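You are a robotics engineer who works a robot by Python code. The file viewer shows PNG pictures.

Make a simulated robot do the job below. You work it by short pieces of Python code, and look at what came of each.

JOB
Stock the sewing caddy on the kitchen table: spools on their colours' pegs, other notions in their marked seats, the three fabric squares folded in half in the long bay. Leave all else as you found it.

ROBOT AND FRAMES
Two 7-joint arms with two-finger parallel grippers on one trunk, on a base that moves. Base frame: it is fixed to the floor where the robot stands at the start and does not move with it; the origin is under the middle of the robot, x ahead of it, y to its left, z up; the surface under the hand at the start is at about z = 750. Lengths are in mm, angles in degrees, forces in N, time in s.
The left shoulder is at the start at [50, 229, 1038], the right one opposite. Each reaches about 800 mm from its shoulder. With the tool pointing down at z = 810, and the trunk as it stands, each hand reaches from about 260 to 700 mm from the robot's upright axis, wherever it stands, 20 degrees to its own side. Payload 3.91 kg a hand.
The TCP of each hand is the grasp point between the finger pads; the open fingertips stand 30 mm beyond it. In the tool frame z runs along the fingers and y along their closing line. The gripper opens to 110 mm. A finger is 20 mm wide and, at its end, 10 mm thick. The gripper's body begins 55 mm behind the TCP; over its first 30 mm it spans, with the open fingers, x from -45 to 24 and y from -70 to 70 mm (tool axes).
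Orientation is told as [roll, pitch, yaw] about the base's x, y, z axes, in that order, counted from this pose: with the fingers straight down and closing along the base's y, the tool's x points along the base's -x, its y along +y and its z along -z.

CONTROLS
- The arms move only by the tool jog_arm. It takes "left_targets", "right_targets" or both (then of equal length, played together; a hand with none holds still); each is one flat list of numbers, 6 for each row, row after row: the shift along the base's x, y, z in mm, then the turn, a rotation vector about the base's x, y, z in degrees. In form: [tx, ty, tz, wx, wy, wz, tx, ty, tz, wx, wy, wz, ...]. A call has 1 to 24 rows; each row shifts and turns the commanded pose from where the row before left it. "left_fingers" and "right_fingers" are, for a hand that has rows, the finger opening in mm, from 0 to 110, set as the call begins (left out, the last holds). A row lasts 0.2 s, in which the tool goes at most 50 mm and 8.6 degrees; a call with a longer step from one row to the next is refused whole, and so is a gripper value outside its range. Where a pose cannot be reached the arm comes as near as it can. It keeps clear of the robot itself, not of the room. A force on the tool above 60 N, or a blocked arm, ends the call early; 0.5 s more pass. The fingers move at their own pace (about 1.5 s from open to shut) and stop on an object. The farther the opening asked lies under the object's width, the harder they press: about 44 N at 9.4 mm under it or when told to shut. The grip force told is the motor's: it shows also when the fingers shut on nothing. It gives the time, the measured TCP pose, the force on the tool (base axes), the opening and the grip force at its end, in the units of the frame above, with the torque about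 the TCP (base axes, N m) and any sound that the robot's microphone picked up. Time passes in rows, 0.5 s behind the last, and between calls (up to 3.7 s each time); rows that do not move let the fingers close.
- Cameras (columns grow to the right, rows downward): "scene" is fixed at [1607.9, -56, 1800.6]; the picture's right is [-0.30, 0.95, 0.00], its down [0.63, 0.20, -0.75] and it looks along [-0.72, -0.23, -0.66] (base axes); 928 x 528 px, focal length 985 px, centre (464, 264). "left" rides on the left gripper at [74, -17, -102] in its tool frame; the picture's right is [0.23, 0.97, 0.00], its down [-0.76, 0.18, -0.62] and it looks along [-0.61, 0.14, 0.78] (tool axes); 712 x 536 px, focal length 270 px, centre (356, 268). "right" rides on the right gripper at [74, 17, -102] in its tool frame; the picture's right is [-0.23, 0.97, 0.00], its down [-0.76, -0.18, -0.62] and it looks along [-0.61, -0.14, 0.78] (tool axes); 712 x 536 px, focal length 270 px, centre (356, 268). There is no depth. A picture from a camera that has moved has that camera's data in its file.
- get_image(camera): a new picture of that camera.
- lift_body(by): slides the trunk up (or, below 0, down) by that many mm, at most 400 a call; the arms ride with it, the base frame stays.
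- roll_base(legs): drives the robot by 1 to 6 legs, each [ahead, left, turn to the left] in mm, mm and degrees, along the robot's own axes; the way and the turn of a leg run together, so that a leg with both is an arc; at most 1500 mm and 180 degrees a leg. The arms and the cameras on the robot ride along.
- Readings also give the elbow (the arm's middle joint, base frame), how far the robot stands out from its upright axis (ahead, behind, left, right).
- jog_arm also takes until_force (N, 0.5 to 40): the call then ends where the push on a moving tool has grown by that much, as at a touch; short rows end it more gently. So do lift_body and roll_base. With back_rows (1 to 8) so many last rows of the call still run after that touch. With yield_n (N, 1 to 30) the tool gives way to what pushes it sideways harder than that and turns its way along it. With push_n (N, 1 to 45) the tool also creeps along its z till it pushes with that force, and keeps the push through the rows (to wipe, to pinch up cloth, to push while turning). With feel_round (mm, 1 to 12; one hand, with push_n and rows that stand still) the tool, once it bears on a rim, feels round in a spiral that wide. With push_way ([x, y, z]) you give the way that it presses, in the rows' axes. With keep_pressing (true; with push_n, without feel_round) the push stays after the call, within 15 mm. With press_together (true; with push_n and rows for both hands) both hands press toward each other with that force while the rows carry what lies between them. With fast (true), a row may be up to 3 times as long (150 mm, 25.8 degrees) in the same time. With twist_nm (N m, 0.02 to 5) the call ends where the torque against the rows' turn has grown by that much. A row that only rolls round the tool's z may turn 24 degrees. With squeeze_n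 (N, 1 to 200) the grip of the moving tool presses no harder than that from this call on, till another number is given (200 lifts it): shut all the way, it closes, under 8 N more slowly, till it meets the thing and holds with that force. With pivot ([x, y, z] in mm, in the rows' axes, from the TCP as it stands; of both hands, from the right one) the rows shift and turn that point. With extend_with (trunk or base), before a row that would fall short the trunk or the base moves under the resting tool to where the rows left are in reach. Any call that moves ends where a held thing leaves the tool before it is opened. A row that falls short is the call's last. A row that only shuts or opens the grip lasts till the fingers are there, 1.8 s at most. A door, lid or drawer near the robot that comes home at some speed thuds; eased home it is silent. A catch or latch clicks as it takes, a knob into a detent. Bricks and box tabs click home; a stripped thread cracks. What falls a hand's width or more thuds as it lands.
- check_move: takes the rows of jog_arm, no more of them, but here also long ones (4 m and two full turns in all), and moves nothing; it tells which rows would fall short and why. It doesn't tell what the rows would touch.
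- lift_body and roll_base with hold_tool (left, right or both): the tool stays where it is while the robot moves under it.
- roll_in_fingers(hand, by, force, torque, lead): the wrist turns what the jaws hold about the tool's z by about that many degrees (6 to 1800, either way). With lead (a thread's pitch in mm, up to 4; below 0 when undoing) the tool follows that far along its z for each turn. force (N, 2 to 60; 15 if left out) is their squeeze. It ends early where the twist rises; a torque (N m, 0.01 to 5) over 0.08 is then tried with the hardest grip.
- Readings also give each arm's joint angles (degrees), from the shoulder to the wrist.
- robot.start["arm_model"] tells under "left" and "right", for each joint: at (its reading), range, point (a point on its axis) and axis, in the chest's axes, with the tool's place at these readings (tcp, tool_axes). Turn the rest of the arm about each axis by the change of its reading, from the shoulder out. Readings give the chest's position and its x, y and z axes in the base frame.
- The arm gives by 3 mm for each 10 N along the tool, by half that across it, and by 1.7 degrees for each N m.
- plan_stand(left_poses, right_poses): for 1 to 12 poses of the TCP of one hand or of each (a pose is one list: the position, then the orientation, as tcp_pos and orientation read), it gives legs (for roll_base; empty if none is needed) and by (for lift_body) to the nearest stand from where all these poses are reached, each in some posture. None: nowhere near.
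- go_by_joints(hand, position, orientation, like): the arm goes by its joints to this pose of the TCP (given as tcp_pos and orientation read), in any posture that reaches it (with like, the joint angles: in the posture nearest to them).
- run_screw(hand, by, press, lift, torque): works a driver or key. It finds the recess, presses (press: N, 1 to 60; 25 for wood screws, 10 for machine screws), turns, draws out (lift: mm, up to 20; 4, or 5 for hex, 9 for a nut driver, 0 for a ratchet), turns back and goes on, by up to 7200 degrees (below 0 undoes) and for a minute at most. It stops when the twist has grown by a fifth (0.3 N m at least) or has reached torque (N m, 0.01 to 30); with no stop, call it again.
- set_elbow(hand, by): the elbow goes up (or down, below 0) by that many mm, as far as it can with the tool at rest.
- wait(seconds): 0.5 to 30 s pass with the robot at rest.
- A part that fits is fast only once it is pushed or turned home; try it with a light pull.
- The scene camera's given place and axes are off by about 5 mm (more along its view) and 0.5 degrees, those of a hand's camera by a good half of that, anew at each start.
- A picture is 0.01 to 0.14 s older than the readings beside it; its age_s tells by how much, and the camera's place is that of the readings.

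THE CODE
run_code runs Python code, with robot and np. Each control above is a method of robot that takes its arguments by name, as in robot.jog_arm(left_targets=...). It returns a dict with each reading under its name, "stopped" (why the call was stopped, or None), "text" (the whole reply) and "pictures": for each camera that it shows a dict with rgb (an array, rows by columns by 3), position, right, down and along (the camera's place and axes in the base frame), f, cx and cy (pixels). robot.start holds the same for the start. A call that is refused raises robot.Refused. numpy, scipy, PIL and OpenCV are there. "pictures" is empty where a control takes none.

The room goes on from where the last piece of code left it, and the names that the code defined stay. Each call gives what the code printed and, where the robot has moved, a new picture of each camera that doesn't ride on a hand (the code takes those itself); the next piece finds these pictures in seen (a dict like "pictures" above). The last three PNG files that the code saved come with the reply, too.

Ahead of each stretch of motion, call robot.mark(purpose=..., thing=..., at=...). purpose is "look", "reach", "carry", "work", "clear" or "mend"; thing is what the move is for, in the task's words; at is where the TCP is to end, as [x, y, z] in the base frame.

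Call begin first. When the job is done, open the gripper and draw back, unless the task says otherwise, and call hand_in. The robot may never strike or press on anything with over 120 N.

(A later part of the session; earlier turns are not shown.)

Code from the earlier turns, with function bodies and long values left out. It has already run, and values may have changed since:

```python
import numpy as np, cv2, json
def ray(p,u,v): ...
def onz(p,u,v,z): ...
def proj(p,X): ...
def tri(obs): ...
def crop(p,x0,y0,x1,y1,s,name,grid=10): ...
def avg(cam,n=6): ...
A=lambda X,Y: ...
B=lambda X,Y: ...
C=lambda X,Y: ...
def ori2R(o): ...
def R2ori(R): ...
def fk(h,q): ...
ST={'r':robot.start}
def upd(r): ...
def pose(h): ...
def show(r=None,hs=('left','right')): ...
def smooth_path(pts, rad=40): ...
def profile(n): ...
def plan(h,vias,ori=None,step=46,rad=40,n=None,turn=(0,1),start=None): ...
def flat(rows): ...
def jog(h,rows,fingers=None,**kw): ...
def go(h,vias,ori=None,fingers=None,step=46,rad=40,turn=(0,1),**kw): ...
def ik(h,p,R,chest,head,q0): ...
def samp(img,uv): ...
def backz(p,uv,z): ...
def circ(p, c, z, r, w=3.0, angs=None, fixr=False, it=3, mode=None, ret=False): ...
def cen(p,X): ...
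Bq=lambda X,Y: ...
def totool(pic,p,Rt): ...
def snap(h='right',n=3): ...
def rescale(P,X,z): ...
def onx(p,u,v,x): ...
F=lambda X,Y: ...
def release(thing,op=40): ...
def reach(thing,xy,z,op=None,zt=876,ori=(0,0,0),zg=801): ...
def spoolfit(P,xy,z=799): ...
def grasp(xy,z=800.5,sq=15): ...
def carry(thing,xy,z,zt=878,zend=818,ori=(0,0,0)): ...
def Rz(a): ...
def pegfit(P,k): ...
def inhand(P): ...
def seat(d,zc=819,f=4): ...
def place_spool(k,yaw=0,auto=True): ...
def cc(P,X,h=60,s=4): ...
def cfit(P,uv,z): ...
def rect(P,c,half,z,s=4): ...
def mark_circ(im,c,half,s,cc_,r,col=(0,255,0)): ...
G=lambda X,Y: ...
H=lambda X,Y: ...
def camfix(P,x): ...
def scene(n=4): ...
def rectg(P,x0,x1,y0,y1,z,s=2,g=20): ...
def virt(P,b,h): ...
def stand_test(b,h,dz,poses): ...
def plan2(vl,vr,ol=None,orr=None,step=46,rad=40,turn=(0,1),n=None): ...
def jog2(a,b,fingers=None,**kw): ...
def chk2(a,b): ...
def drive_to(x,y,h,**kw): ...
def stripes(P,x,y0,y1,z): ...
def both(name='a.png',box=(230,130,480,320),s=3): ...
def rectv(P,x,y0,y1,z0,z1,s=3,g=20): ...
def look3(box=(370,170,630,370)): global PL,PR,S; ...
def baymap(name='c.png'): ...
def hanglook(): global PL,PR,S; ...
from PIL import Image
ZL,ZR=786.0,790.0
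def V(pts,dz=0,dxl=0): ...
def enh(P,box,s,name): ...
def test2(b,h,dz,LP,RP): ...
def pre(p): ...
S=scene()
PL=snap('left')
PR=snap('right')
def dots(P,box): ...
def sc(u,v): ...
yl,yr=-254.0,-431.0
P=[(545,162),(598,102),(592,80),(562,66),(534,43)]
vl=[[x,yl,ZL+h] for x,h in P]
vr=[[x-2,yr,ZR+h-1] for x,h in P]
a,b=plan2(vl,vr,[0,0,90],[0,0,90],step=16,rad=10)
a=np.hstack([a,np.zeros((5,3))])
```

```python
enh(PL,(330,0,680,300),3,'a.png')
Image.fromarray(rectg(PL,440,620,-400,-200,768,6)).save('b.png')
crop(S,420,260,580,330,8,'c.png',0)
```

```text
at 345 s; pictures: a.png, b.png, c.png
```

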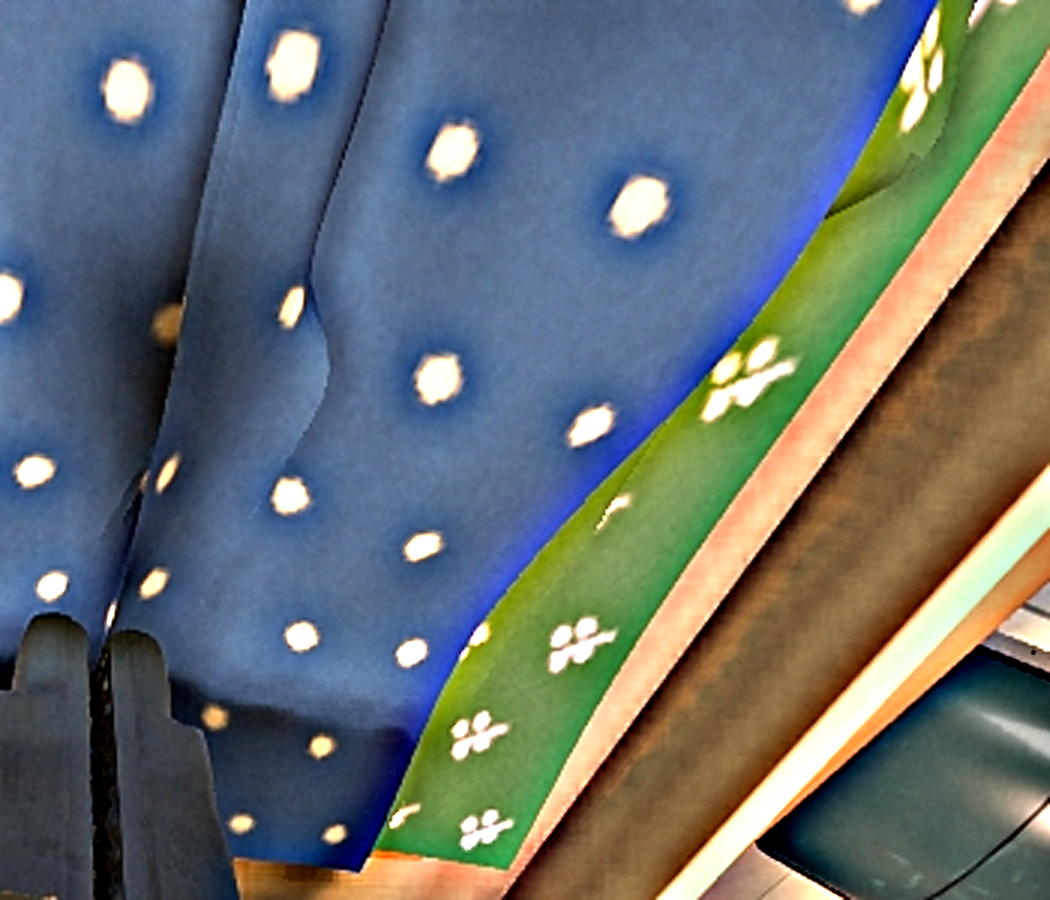

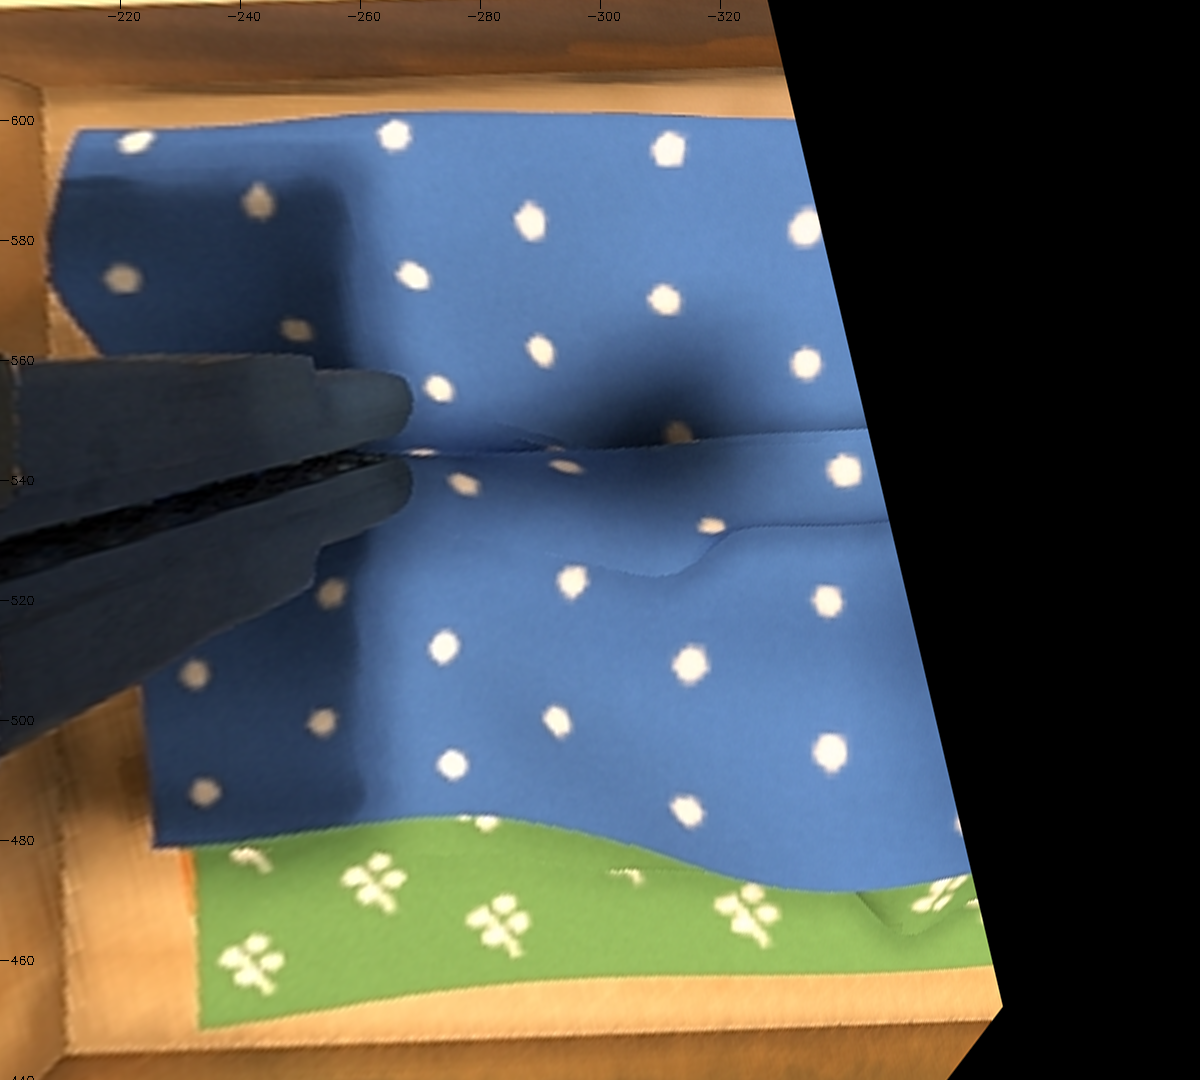

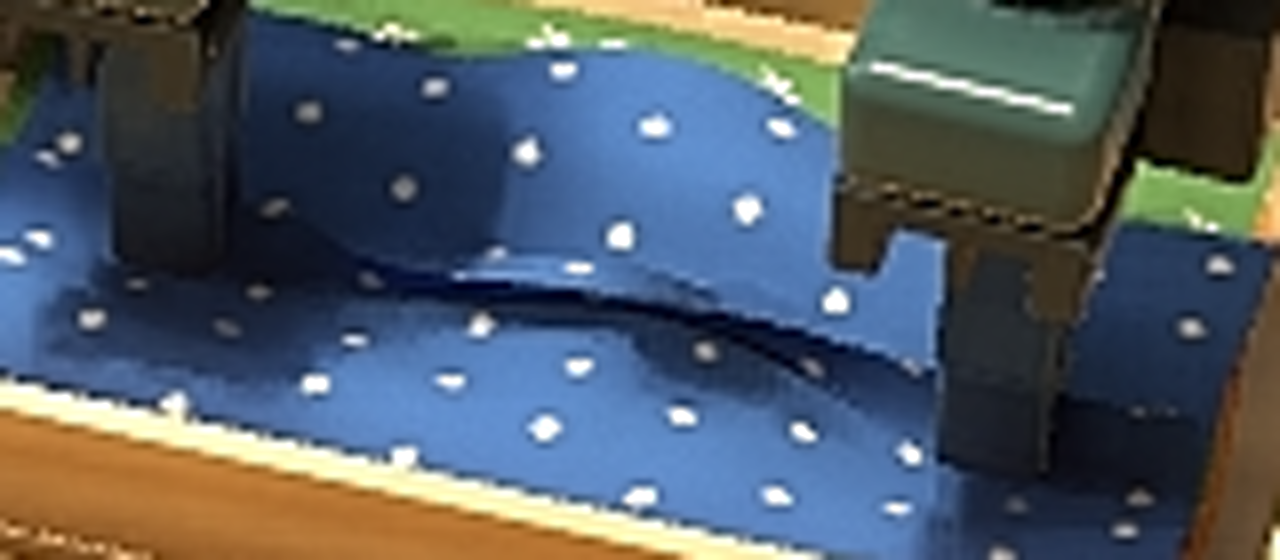

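```python
jog2(np.array([[0,0,-1.5,0,0,0]]),np.array([[0,0,-0.8,0,0,0]]))
r=ST['r']; print(r['left_tcp_pos'],r['left_ft_force'],r['right_tcp_pos'],r['right_ft_force'])
a=np.array([[-12,0,0],[-8,0,0],[-4,0,0],[0,0,0]],float); a=np.hstack([a,np.zeros((len(a),3))])
robot.mark(purpose='work',thing='blue fabric square',at=[522,yr,ZR+2])
jog2(a,a,fingers=44); show(); look3(); baymap()
```

```text
[547.7, -253.4, 789.7] [0.0, 0.3, 0.5] [545.5, -431.0, 793.3] [-0.1, -0.6, 0.6]
t 346.6 stopped None base [139.1, -337.9, -2.5] chest [140.2, -337.4, 1125.4]
  left [523.6, -253.6, 789.7] [-0.1, -0.2, 90.3] F [0.9, -0.1, 2.1] open 44.4 grip 0.0 q [74.3, 33.7, -99.6, 110.2, -109.1, 77.9, -7.3] elb [465.0, 32.9, 1049.0]
  right [522.0, -431.1, 792.5] [0.1, 0.2, 89.8] F [0.1, -0.8, -0.4] open 43.7 grip 0.0 q [76.3, 28.7, -100.9, 106.7, 73.1, -77.3, -11.2] elb [446.2, -711.9, 1055.0]
  > left joints allow a turn about the tool's z of: [170.0, -200.0]
  > right joints allow a turn about the tool's z of: [190.0, -160.0]
at 347 s; pictures: scene, a.png, b.png, c.png
```

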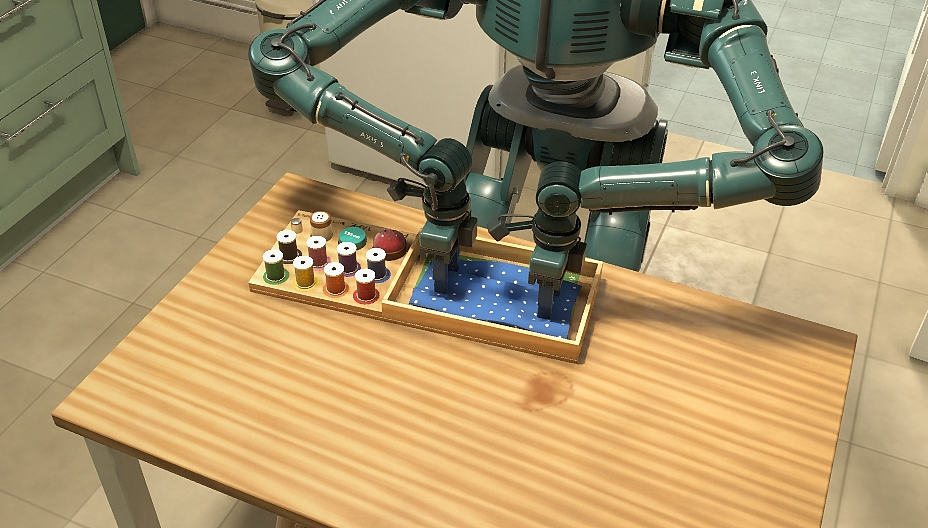

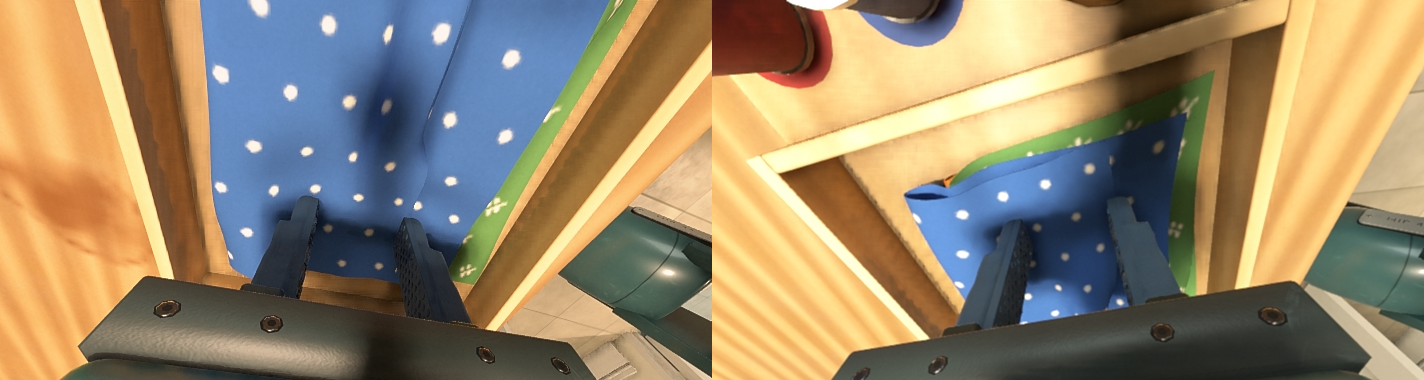

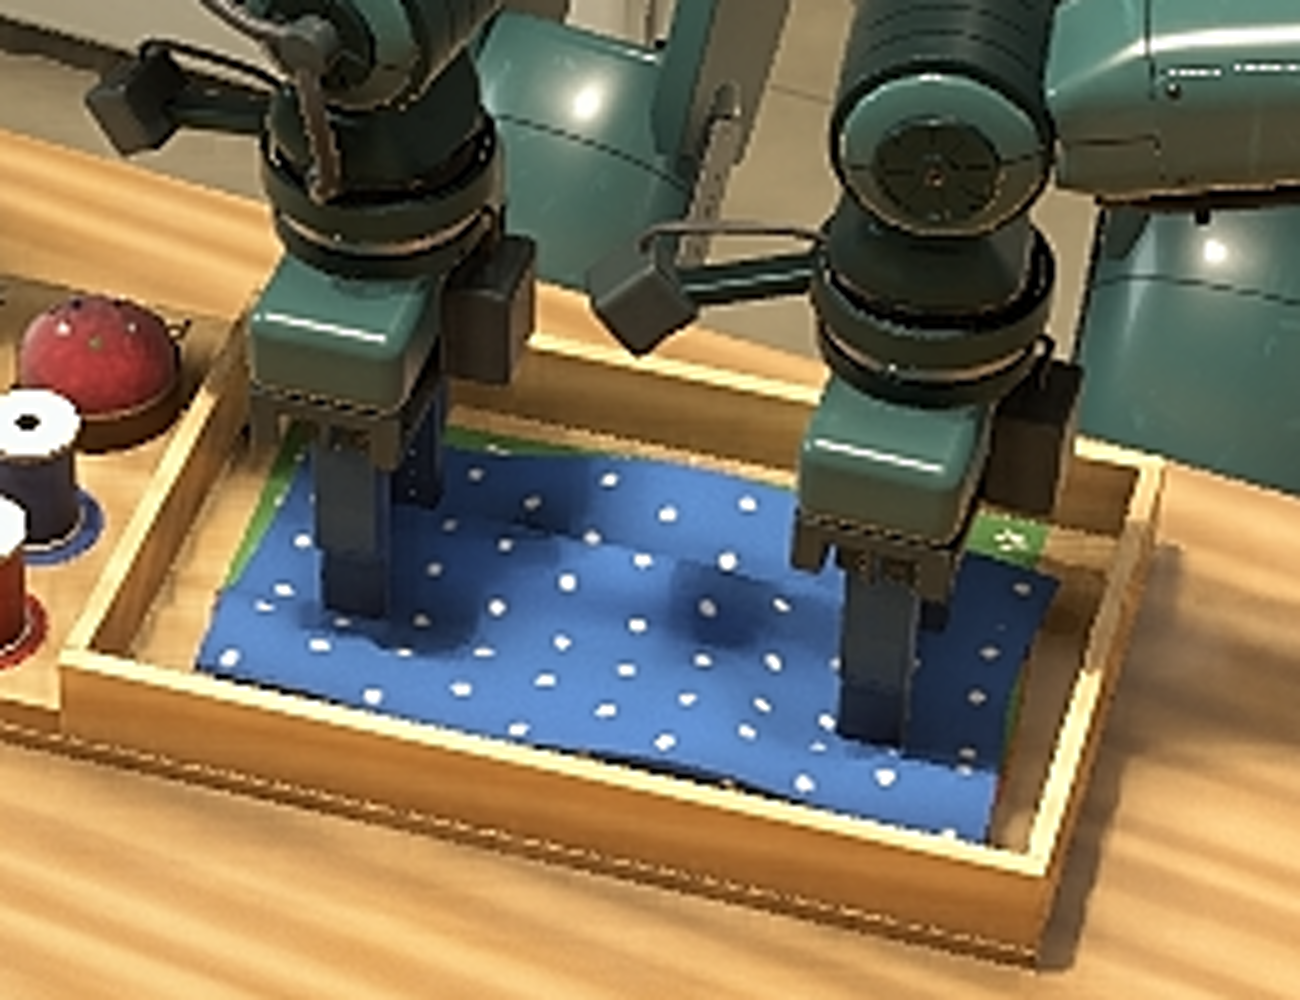

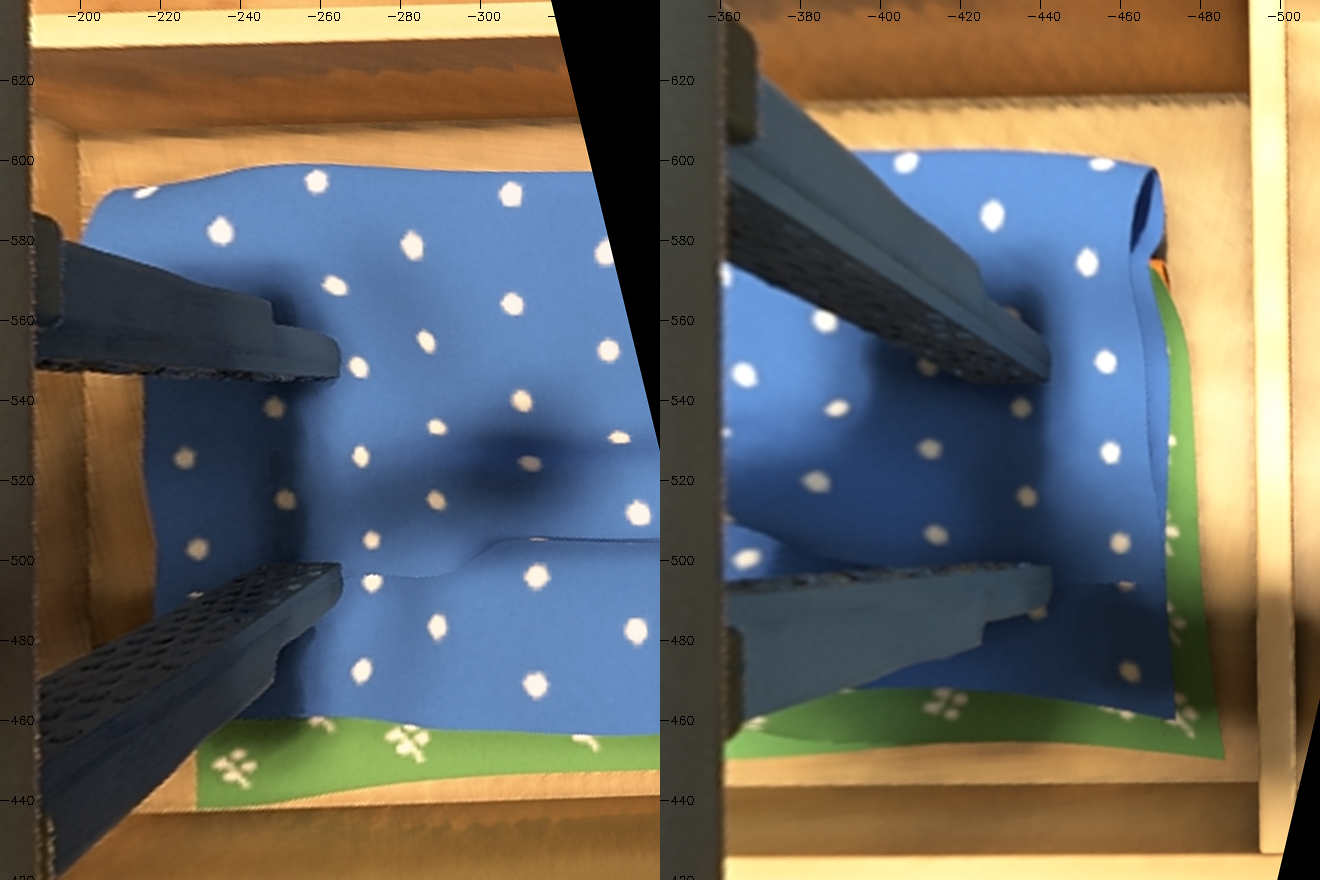

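```python
robot.mark(purpose='clear',thing='blue fabric square',at=[522,yr,ZR+50])
a=np.array([[0,0,5],[0,0,13],[0,0,18],[0,0,11]],float); a=np.hstack([a,np.zeros((len(a),3))])
jog2(a,a); show(); look3(); baymap()
```

```text
t 348.2 stopped None base [139.1, -337.9, -2.5] chest [140.2, -337.4, 1124.9]
  left [523.5, -253.3, 836.7] [-0.1, -0.1, 90.4] F [0.3, 0.5, 0.3] open 44.4 grip 0.0 q [78.7, 35.0, -96.1, 113.9, -103.7, 82.5, -6.6] elb [467.8, 39.0, 1071.1]
  right [522.2, -431.4, 839.5] [0.1, 0.0, 89.7] F [0.0, -0.5, -0.5] open 43.7 grip 0.1 q [81.6, 29.8, -98.5, 110.3, 78.8, -80.9, -10.4] elb [449.2, -717.8, 1081.0]
  > left joints allow a turn about the tool's z of: [160.0, -180.0]
  > right joints allow a turn about the tool's z of: [200.0, -160.0]
at 348 s; pictures: scene, a.png, b.png, c.png
```

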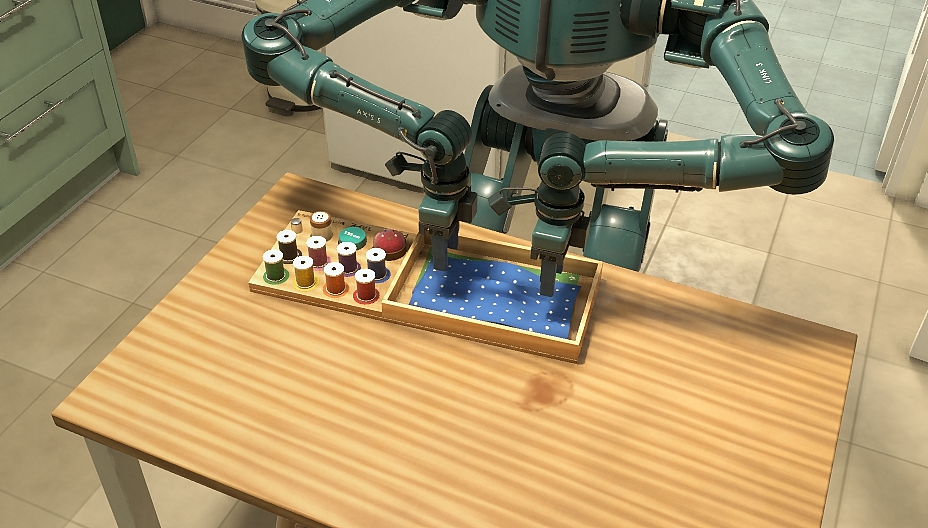

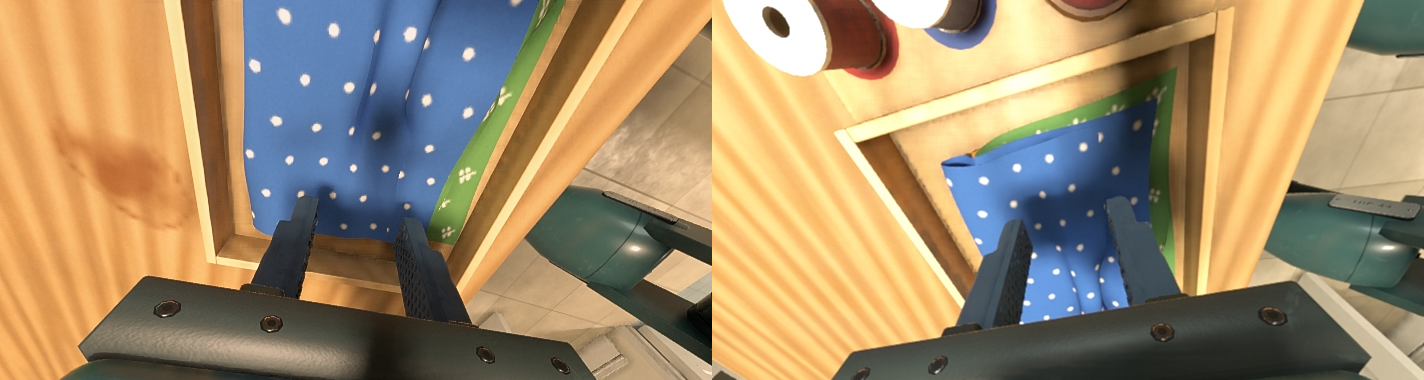

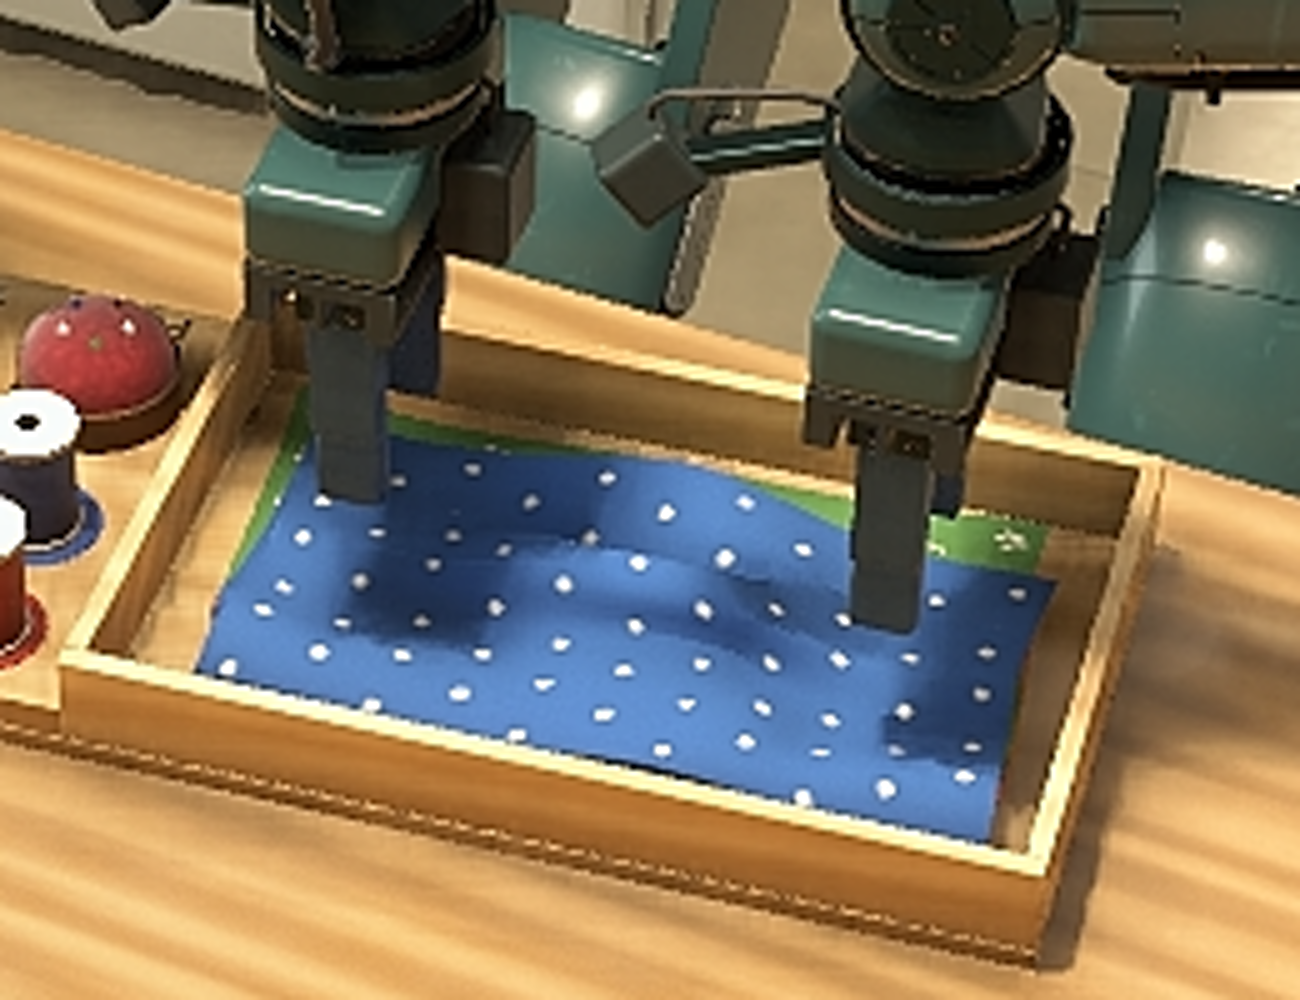

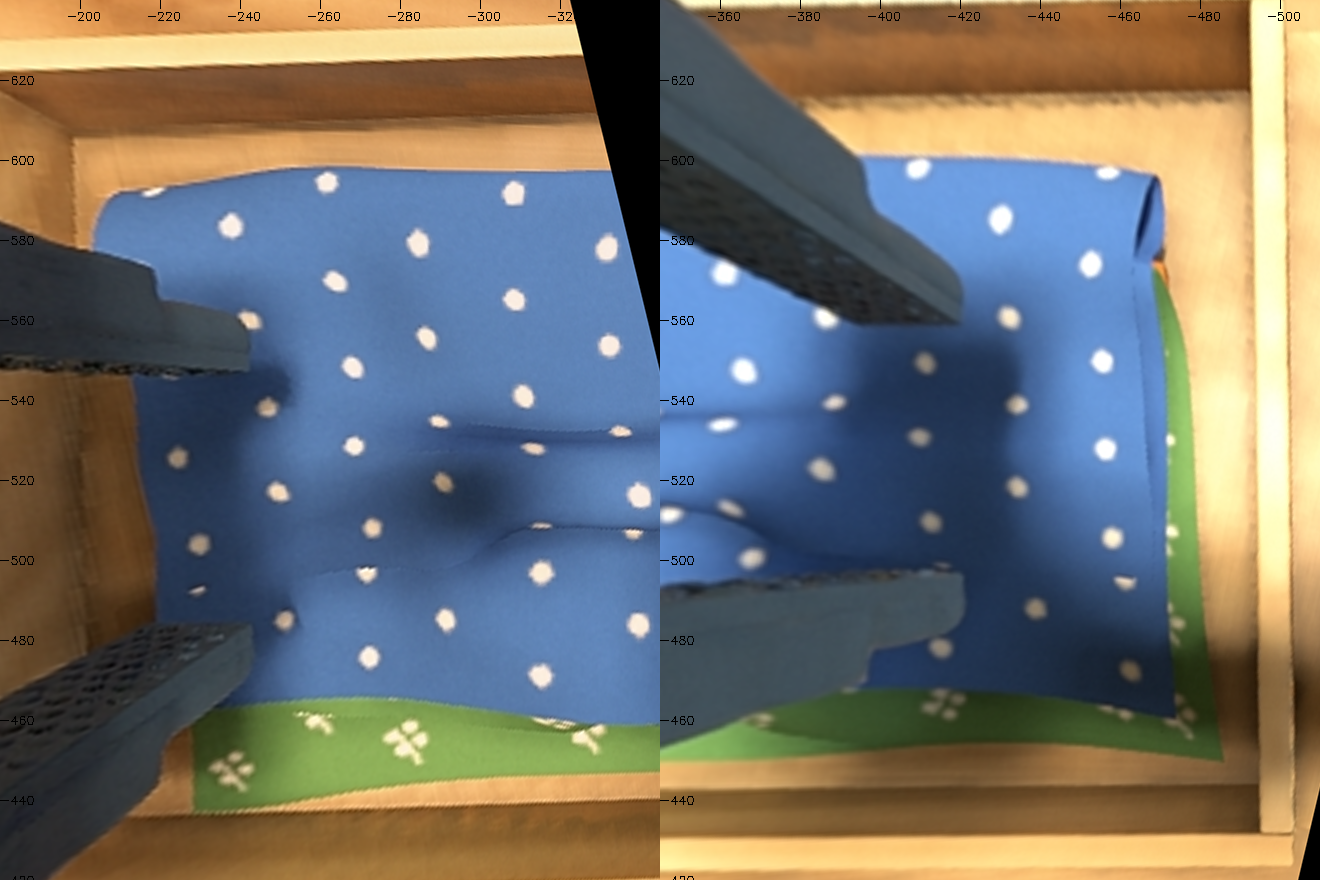

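```python
def dotmap(PL,PR,off=(3,-6,4)):
    dL=dots(PL,(230,0,660,260)); dR=dots(PR,(220,40,600,325))
    PLc=dict(PL); PLc['position']=np.array(PL['position'])+off
    mL=np.array([onz(PLc,u,v,775) for u,v in dL]); mR=np.array([onz(PR,u,v,775) for u,v in dR]); out=[]
    for i,p in enumerate(mL):
        best=None
        for j,q in enumerate(mR):
            if abs(p[0]-q[0])<6 and abs(p[1]-q[1])<11:
                X,res=tri([(PLc,*dL[i]),(PR,*dR[j])])
                if best is None or max(res)<best[1]: best=(X,max(res))
        if best: out.append(np.r_[best[0],best[1]])
    out=np.array(out); return out[np.lexsort((out[:,0],np.round(out[:,1]/22)))]
print(np.round(dotmap(PL,PR),1))
enh(PL,(250,0,560,260),4,'a.png'); enh(PR,(280,180,460,330),6,'b.png')
Image.fromarray(rectg(PR,440,600,-420,-260,772,6)).save('c.png')
```

```text
[[ 521.9 -344.9  779.6    0.6]
 [ 536.  -341.4  765.6    0.8]
 [ 502.5 -322.2  772.4    0.7]
 [ 557.5 -338.6  765.9    1.2]
 [ 581.3 -338.   768.2    1.3]
 [ 545.1 -317.4  764.9    1.3]]
at 348 s; pictures: a.png, b.png, c.png
```

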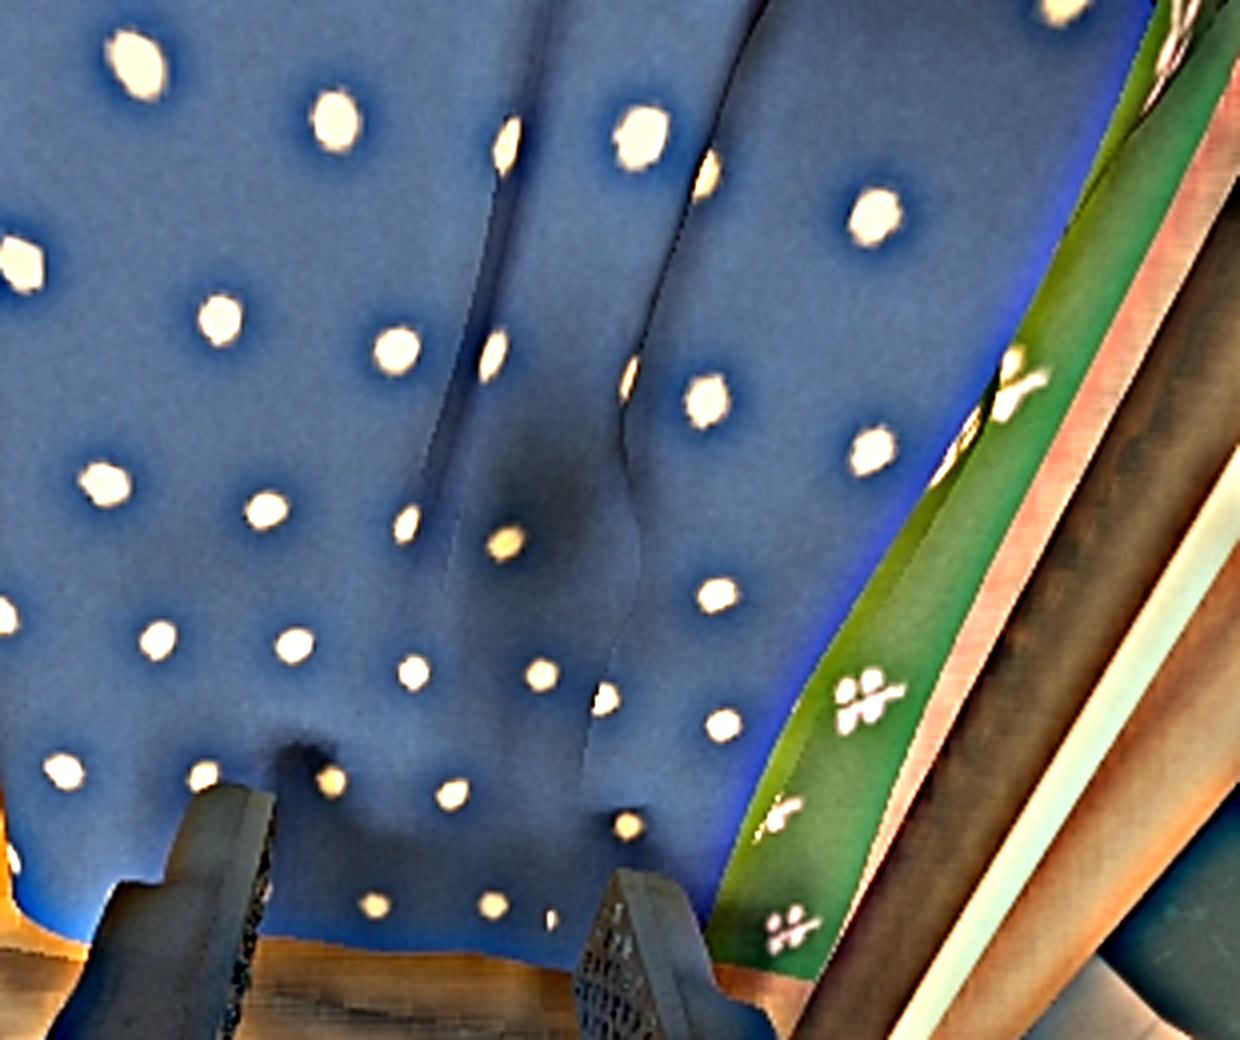

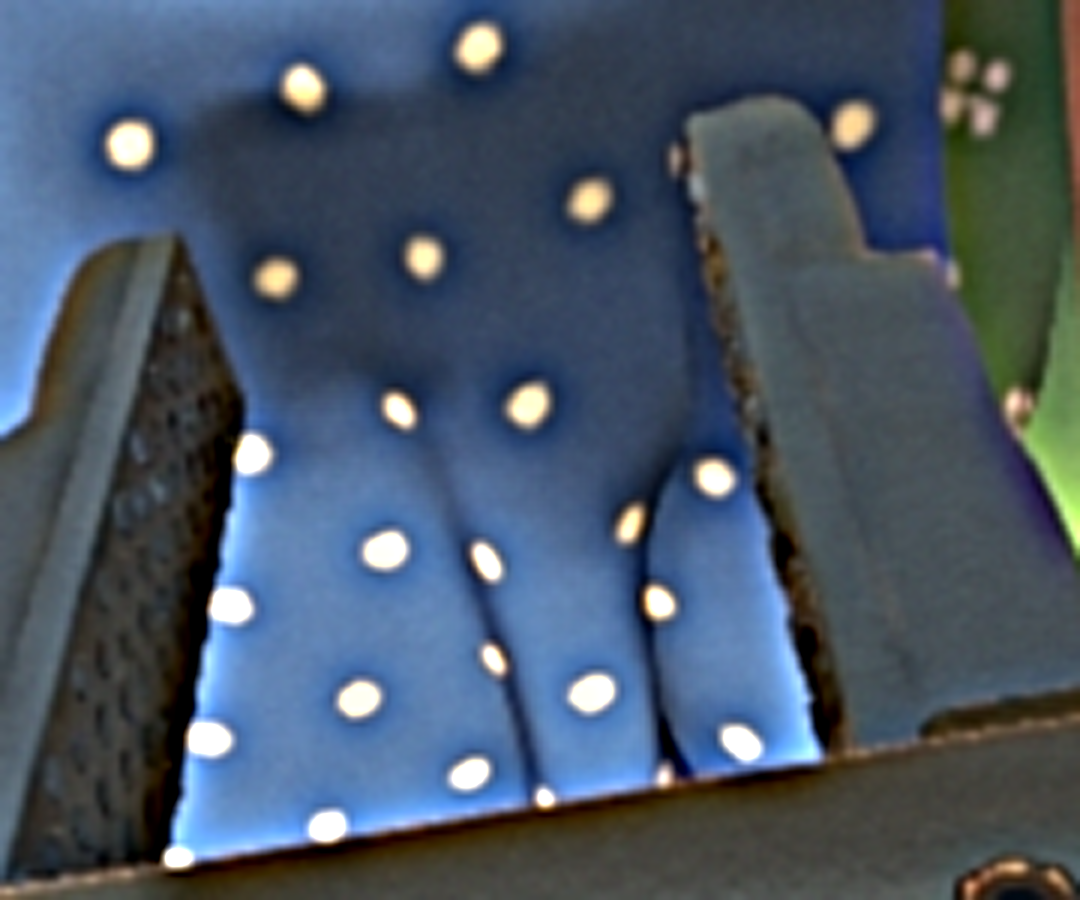

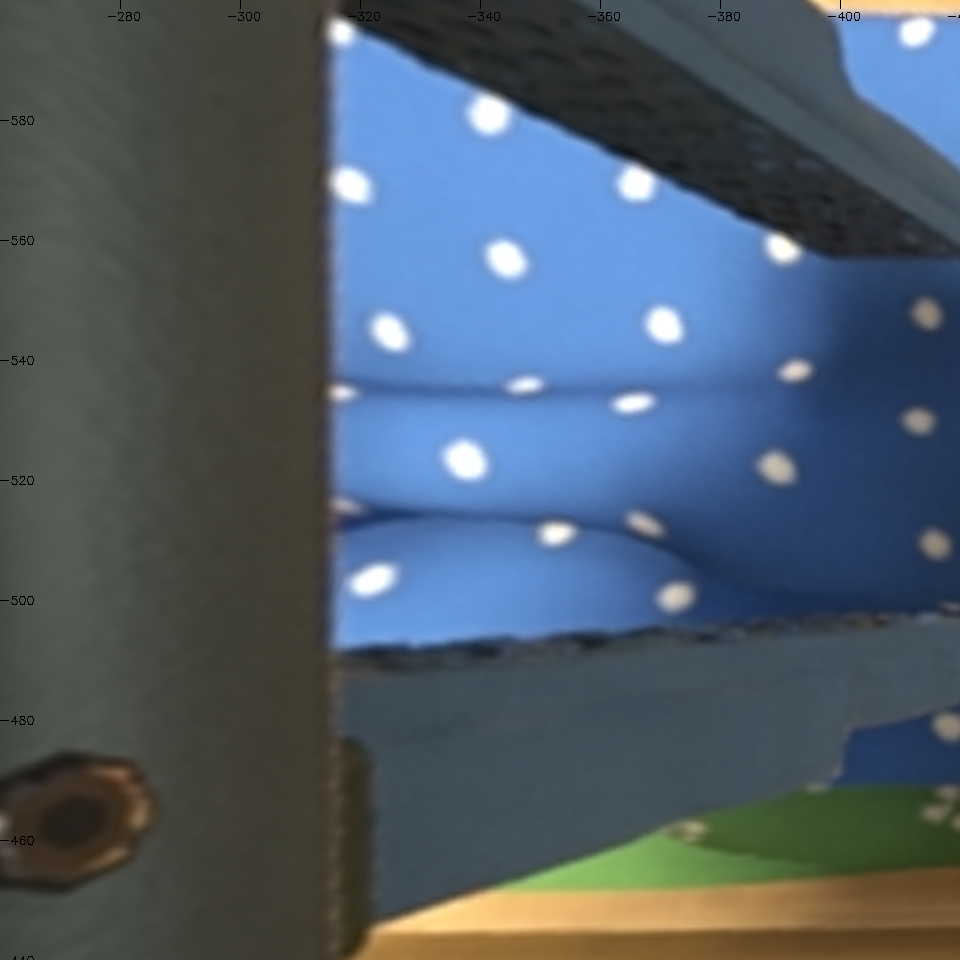

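```python
robot.mark(purpose='mend',thing='blue fabric square',at=[524,-342,800.5])
vl=[[505,-180,848],[490,-160,846]]; vr=[[524,-355,840],[524,-342,828],[524,-342,800.5]]
a,b=plan2(vl,vr,[0,0,90],[0,0,90],step=26,rad=12)
pa=np.cumsum(a[:,:3],0)+pose('left')[0]; pb=np.cumsum(b[:,:3],0)+pose('right')[0]
print(np.round(np.hstack([pa,pb,(pa-pb)[:,1:2]]),1)); print(chk2(a,b))
```

```text
[[ 521.8 -246.5  837.7  522.4 -423.   839.6  176.5]
 [ 518.4 -232.9  839.8  522.8 -406.3  839.7  173.4]
 [ 513.5 -213.5  842.8  523.4 -382.4  839.8  168.9]
 [ 508.6 -194.2  845.8  523.9 -358.6  839.1  164.4]
 [ 501.2 -175.5  847.4  524.  -342.7  823.2  167.2]
 [ 493.6 -164.8  846.5  524.  -342.   807.7  177.2]
 [ 490.  -160.   846.   524.  -342.   800.5  182. ]]
every row is in reach
at 348 s; pictures: scene
```

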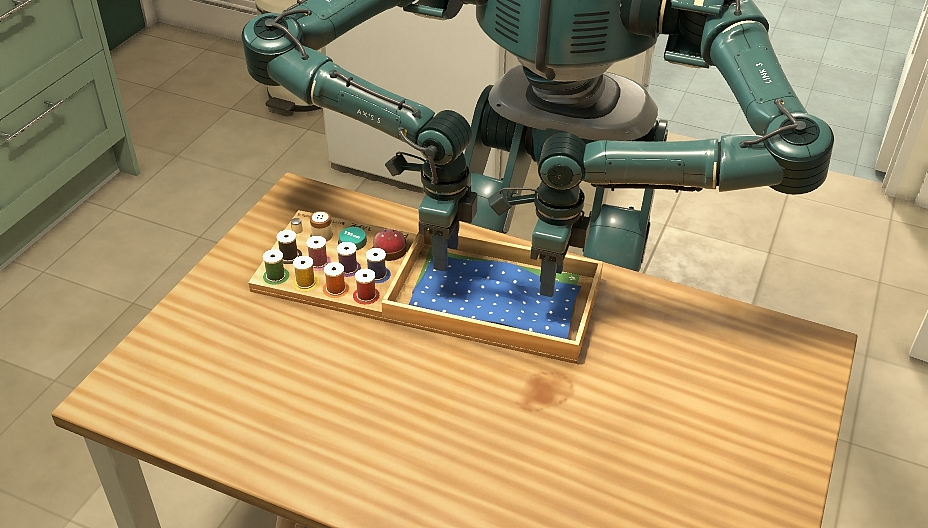

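```python
a[:,1]=b[:,1]*1.06
pa=np.cumsum(a[:,:3],0)+pose('left')[0]; print(np.round((pa-pb)[:,1],1)); print(chk2(a,b))
r=upd(robot.jog_arm(left_targets=flat(a),right_targets=flat(b),right_fingers=27))
PL=snap('left'); PR=snap('right')
Image.fromarray(np.hstack([rectg(PL,420,640,-345,-180,764,4),rectg(PR,420,640,-490,-300,772,4)])).save('a.png')
jog('right',np.zeros((1,6)),fingers=0); show()
PL=snap('left'); PR=snap('right')
Image.fromarray(np.hstack([rectg(PL,420,640,-345,-180,764,4),rectg(PR,420,640,-490,-300,772,4)])).save('b.png')
S=scene(); crop(S,370,170,630,370,5,'c.png',0)
```

```text
[178.6 179.6 181.  182.5 183.4 183.5 183.5]
every row is in reach
t 351.2 stopped None base [139.1, -337.9, -2.5] chest [140.1, -337.6, 1125.9]
  left [489.9, -159.3, 845.8] [0.0, -0.1, 89.9] F [0.4, 0.5, 0.2] open 44.4 grip 0.1 q [79.6, 55.1, -97.7, 127.3, -104.7, 81.0, -13.7] elb [402.1, 123.1, 1088.0]
  right [523.3, -341.8, 800.8] [0.0, 0.0, 90.1] F [-0.1, -0.7, -0.2] open 7.9 grip 29.9 q [76.4, 12.9, -99.6, 97.2, 75.0, -79.4, -5.9] elb [474.1, -632.0, 1050.9]
  > right joints allow a turn about the tool's z of: [200.0, -160.0]
at 351 s; pictures: scene, a.png, b.png, c.png
```

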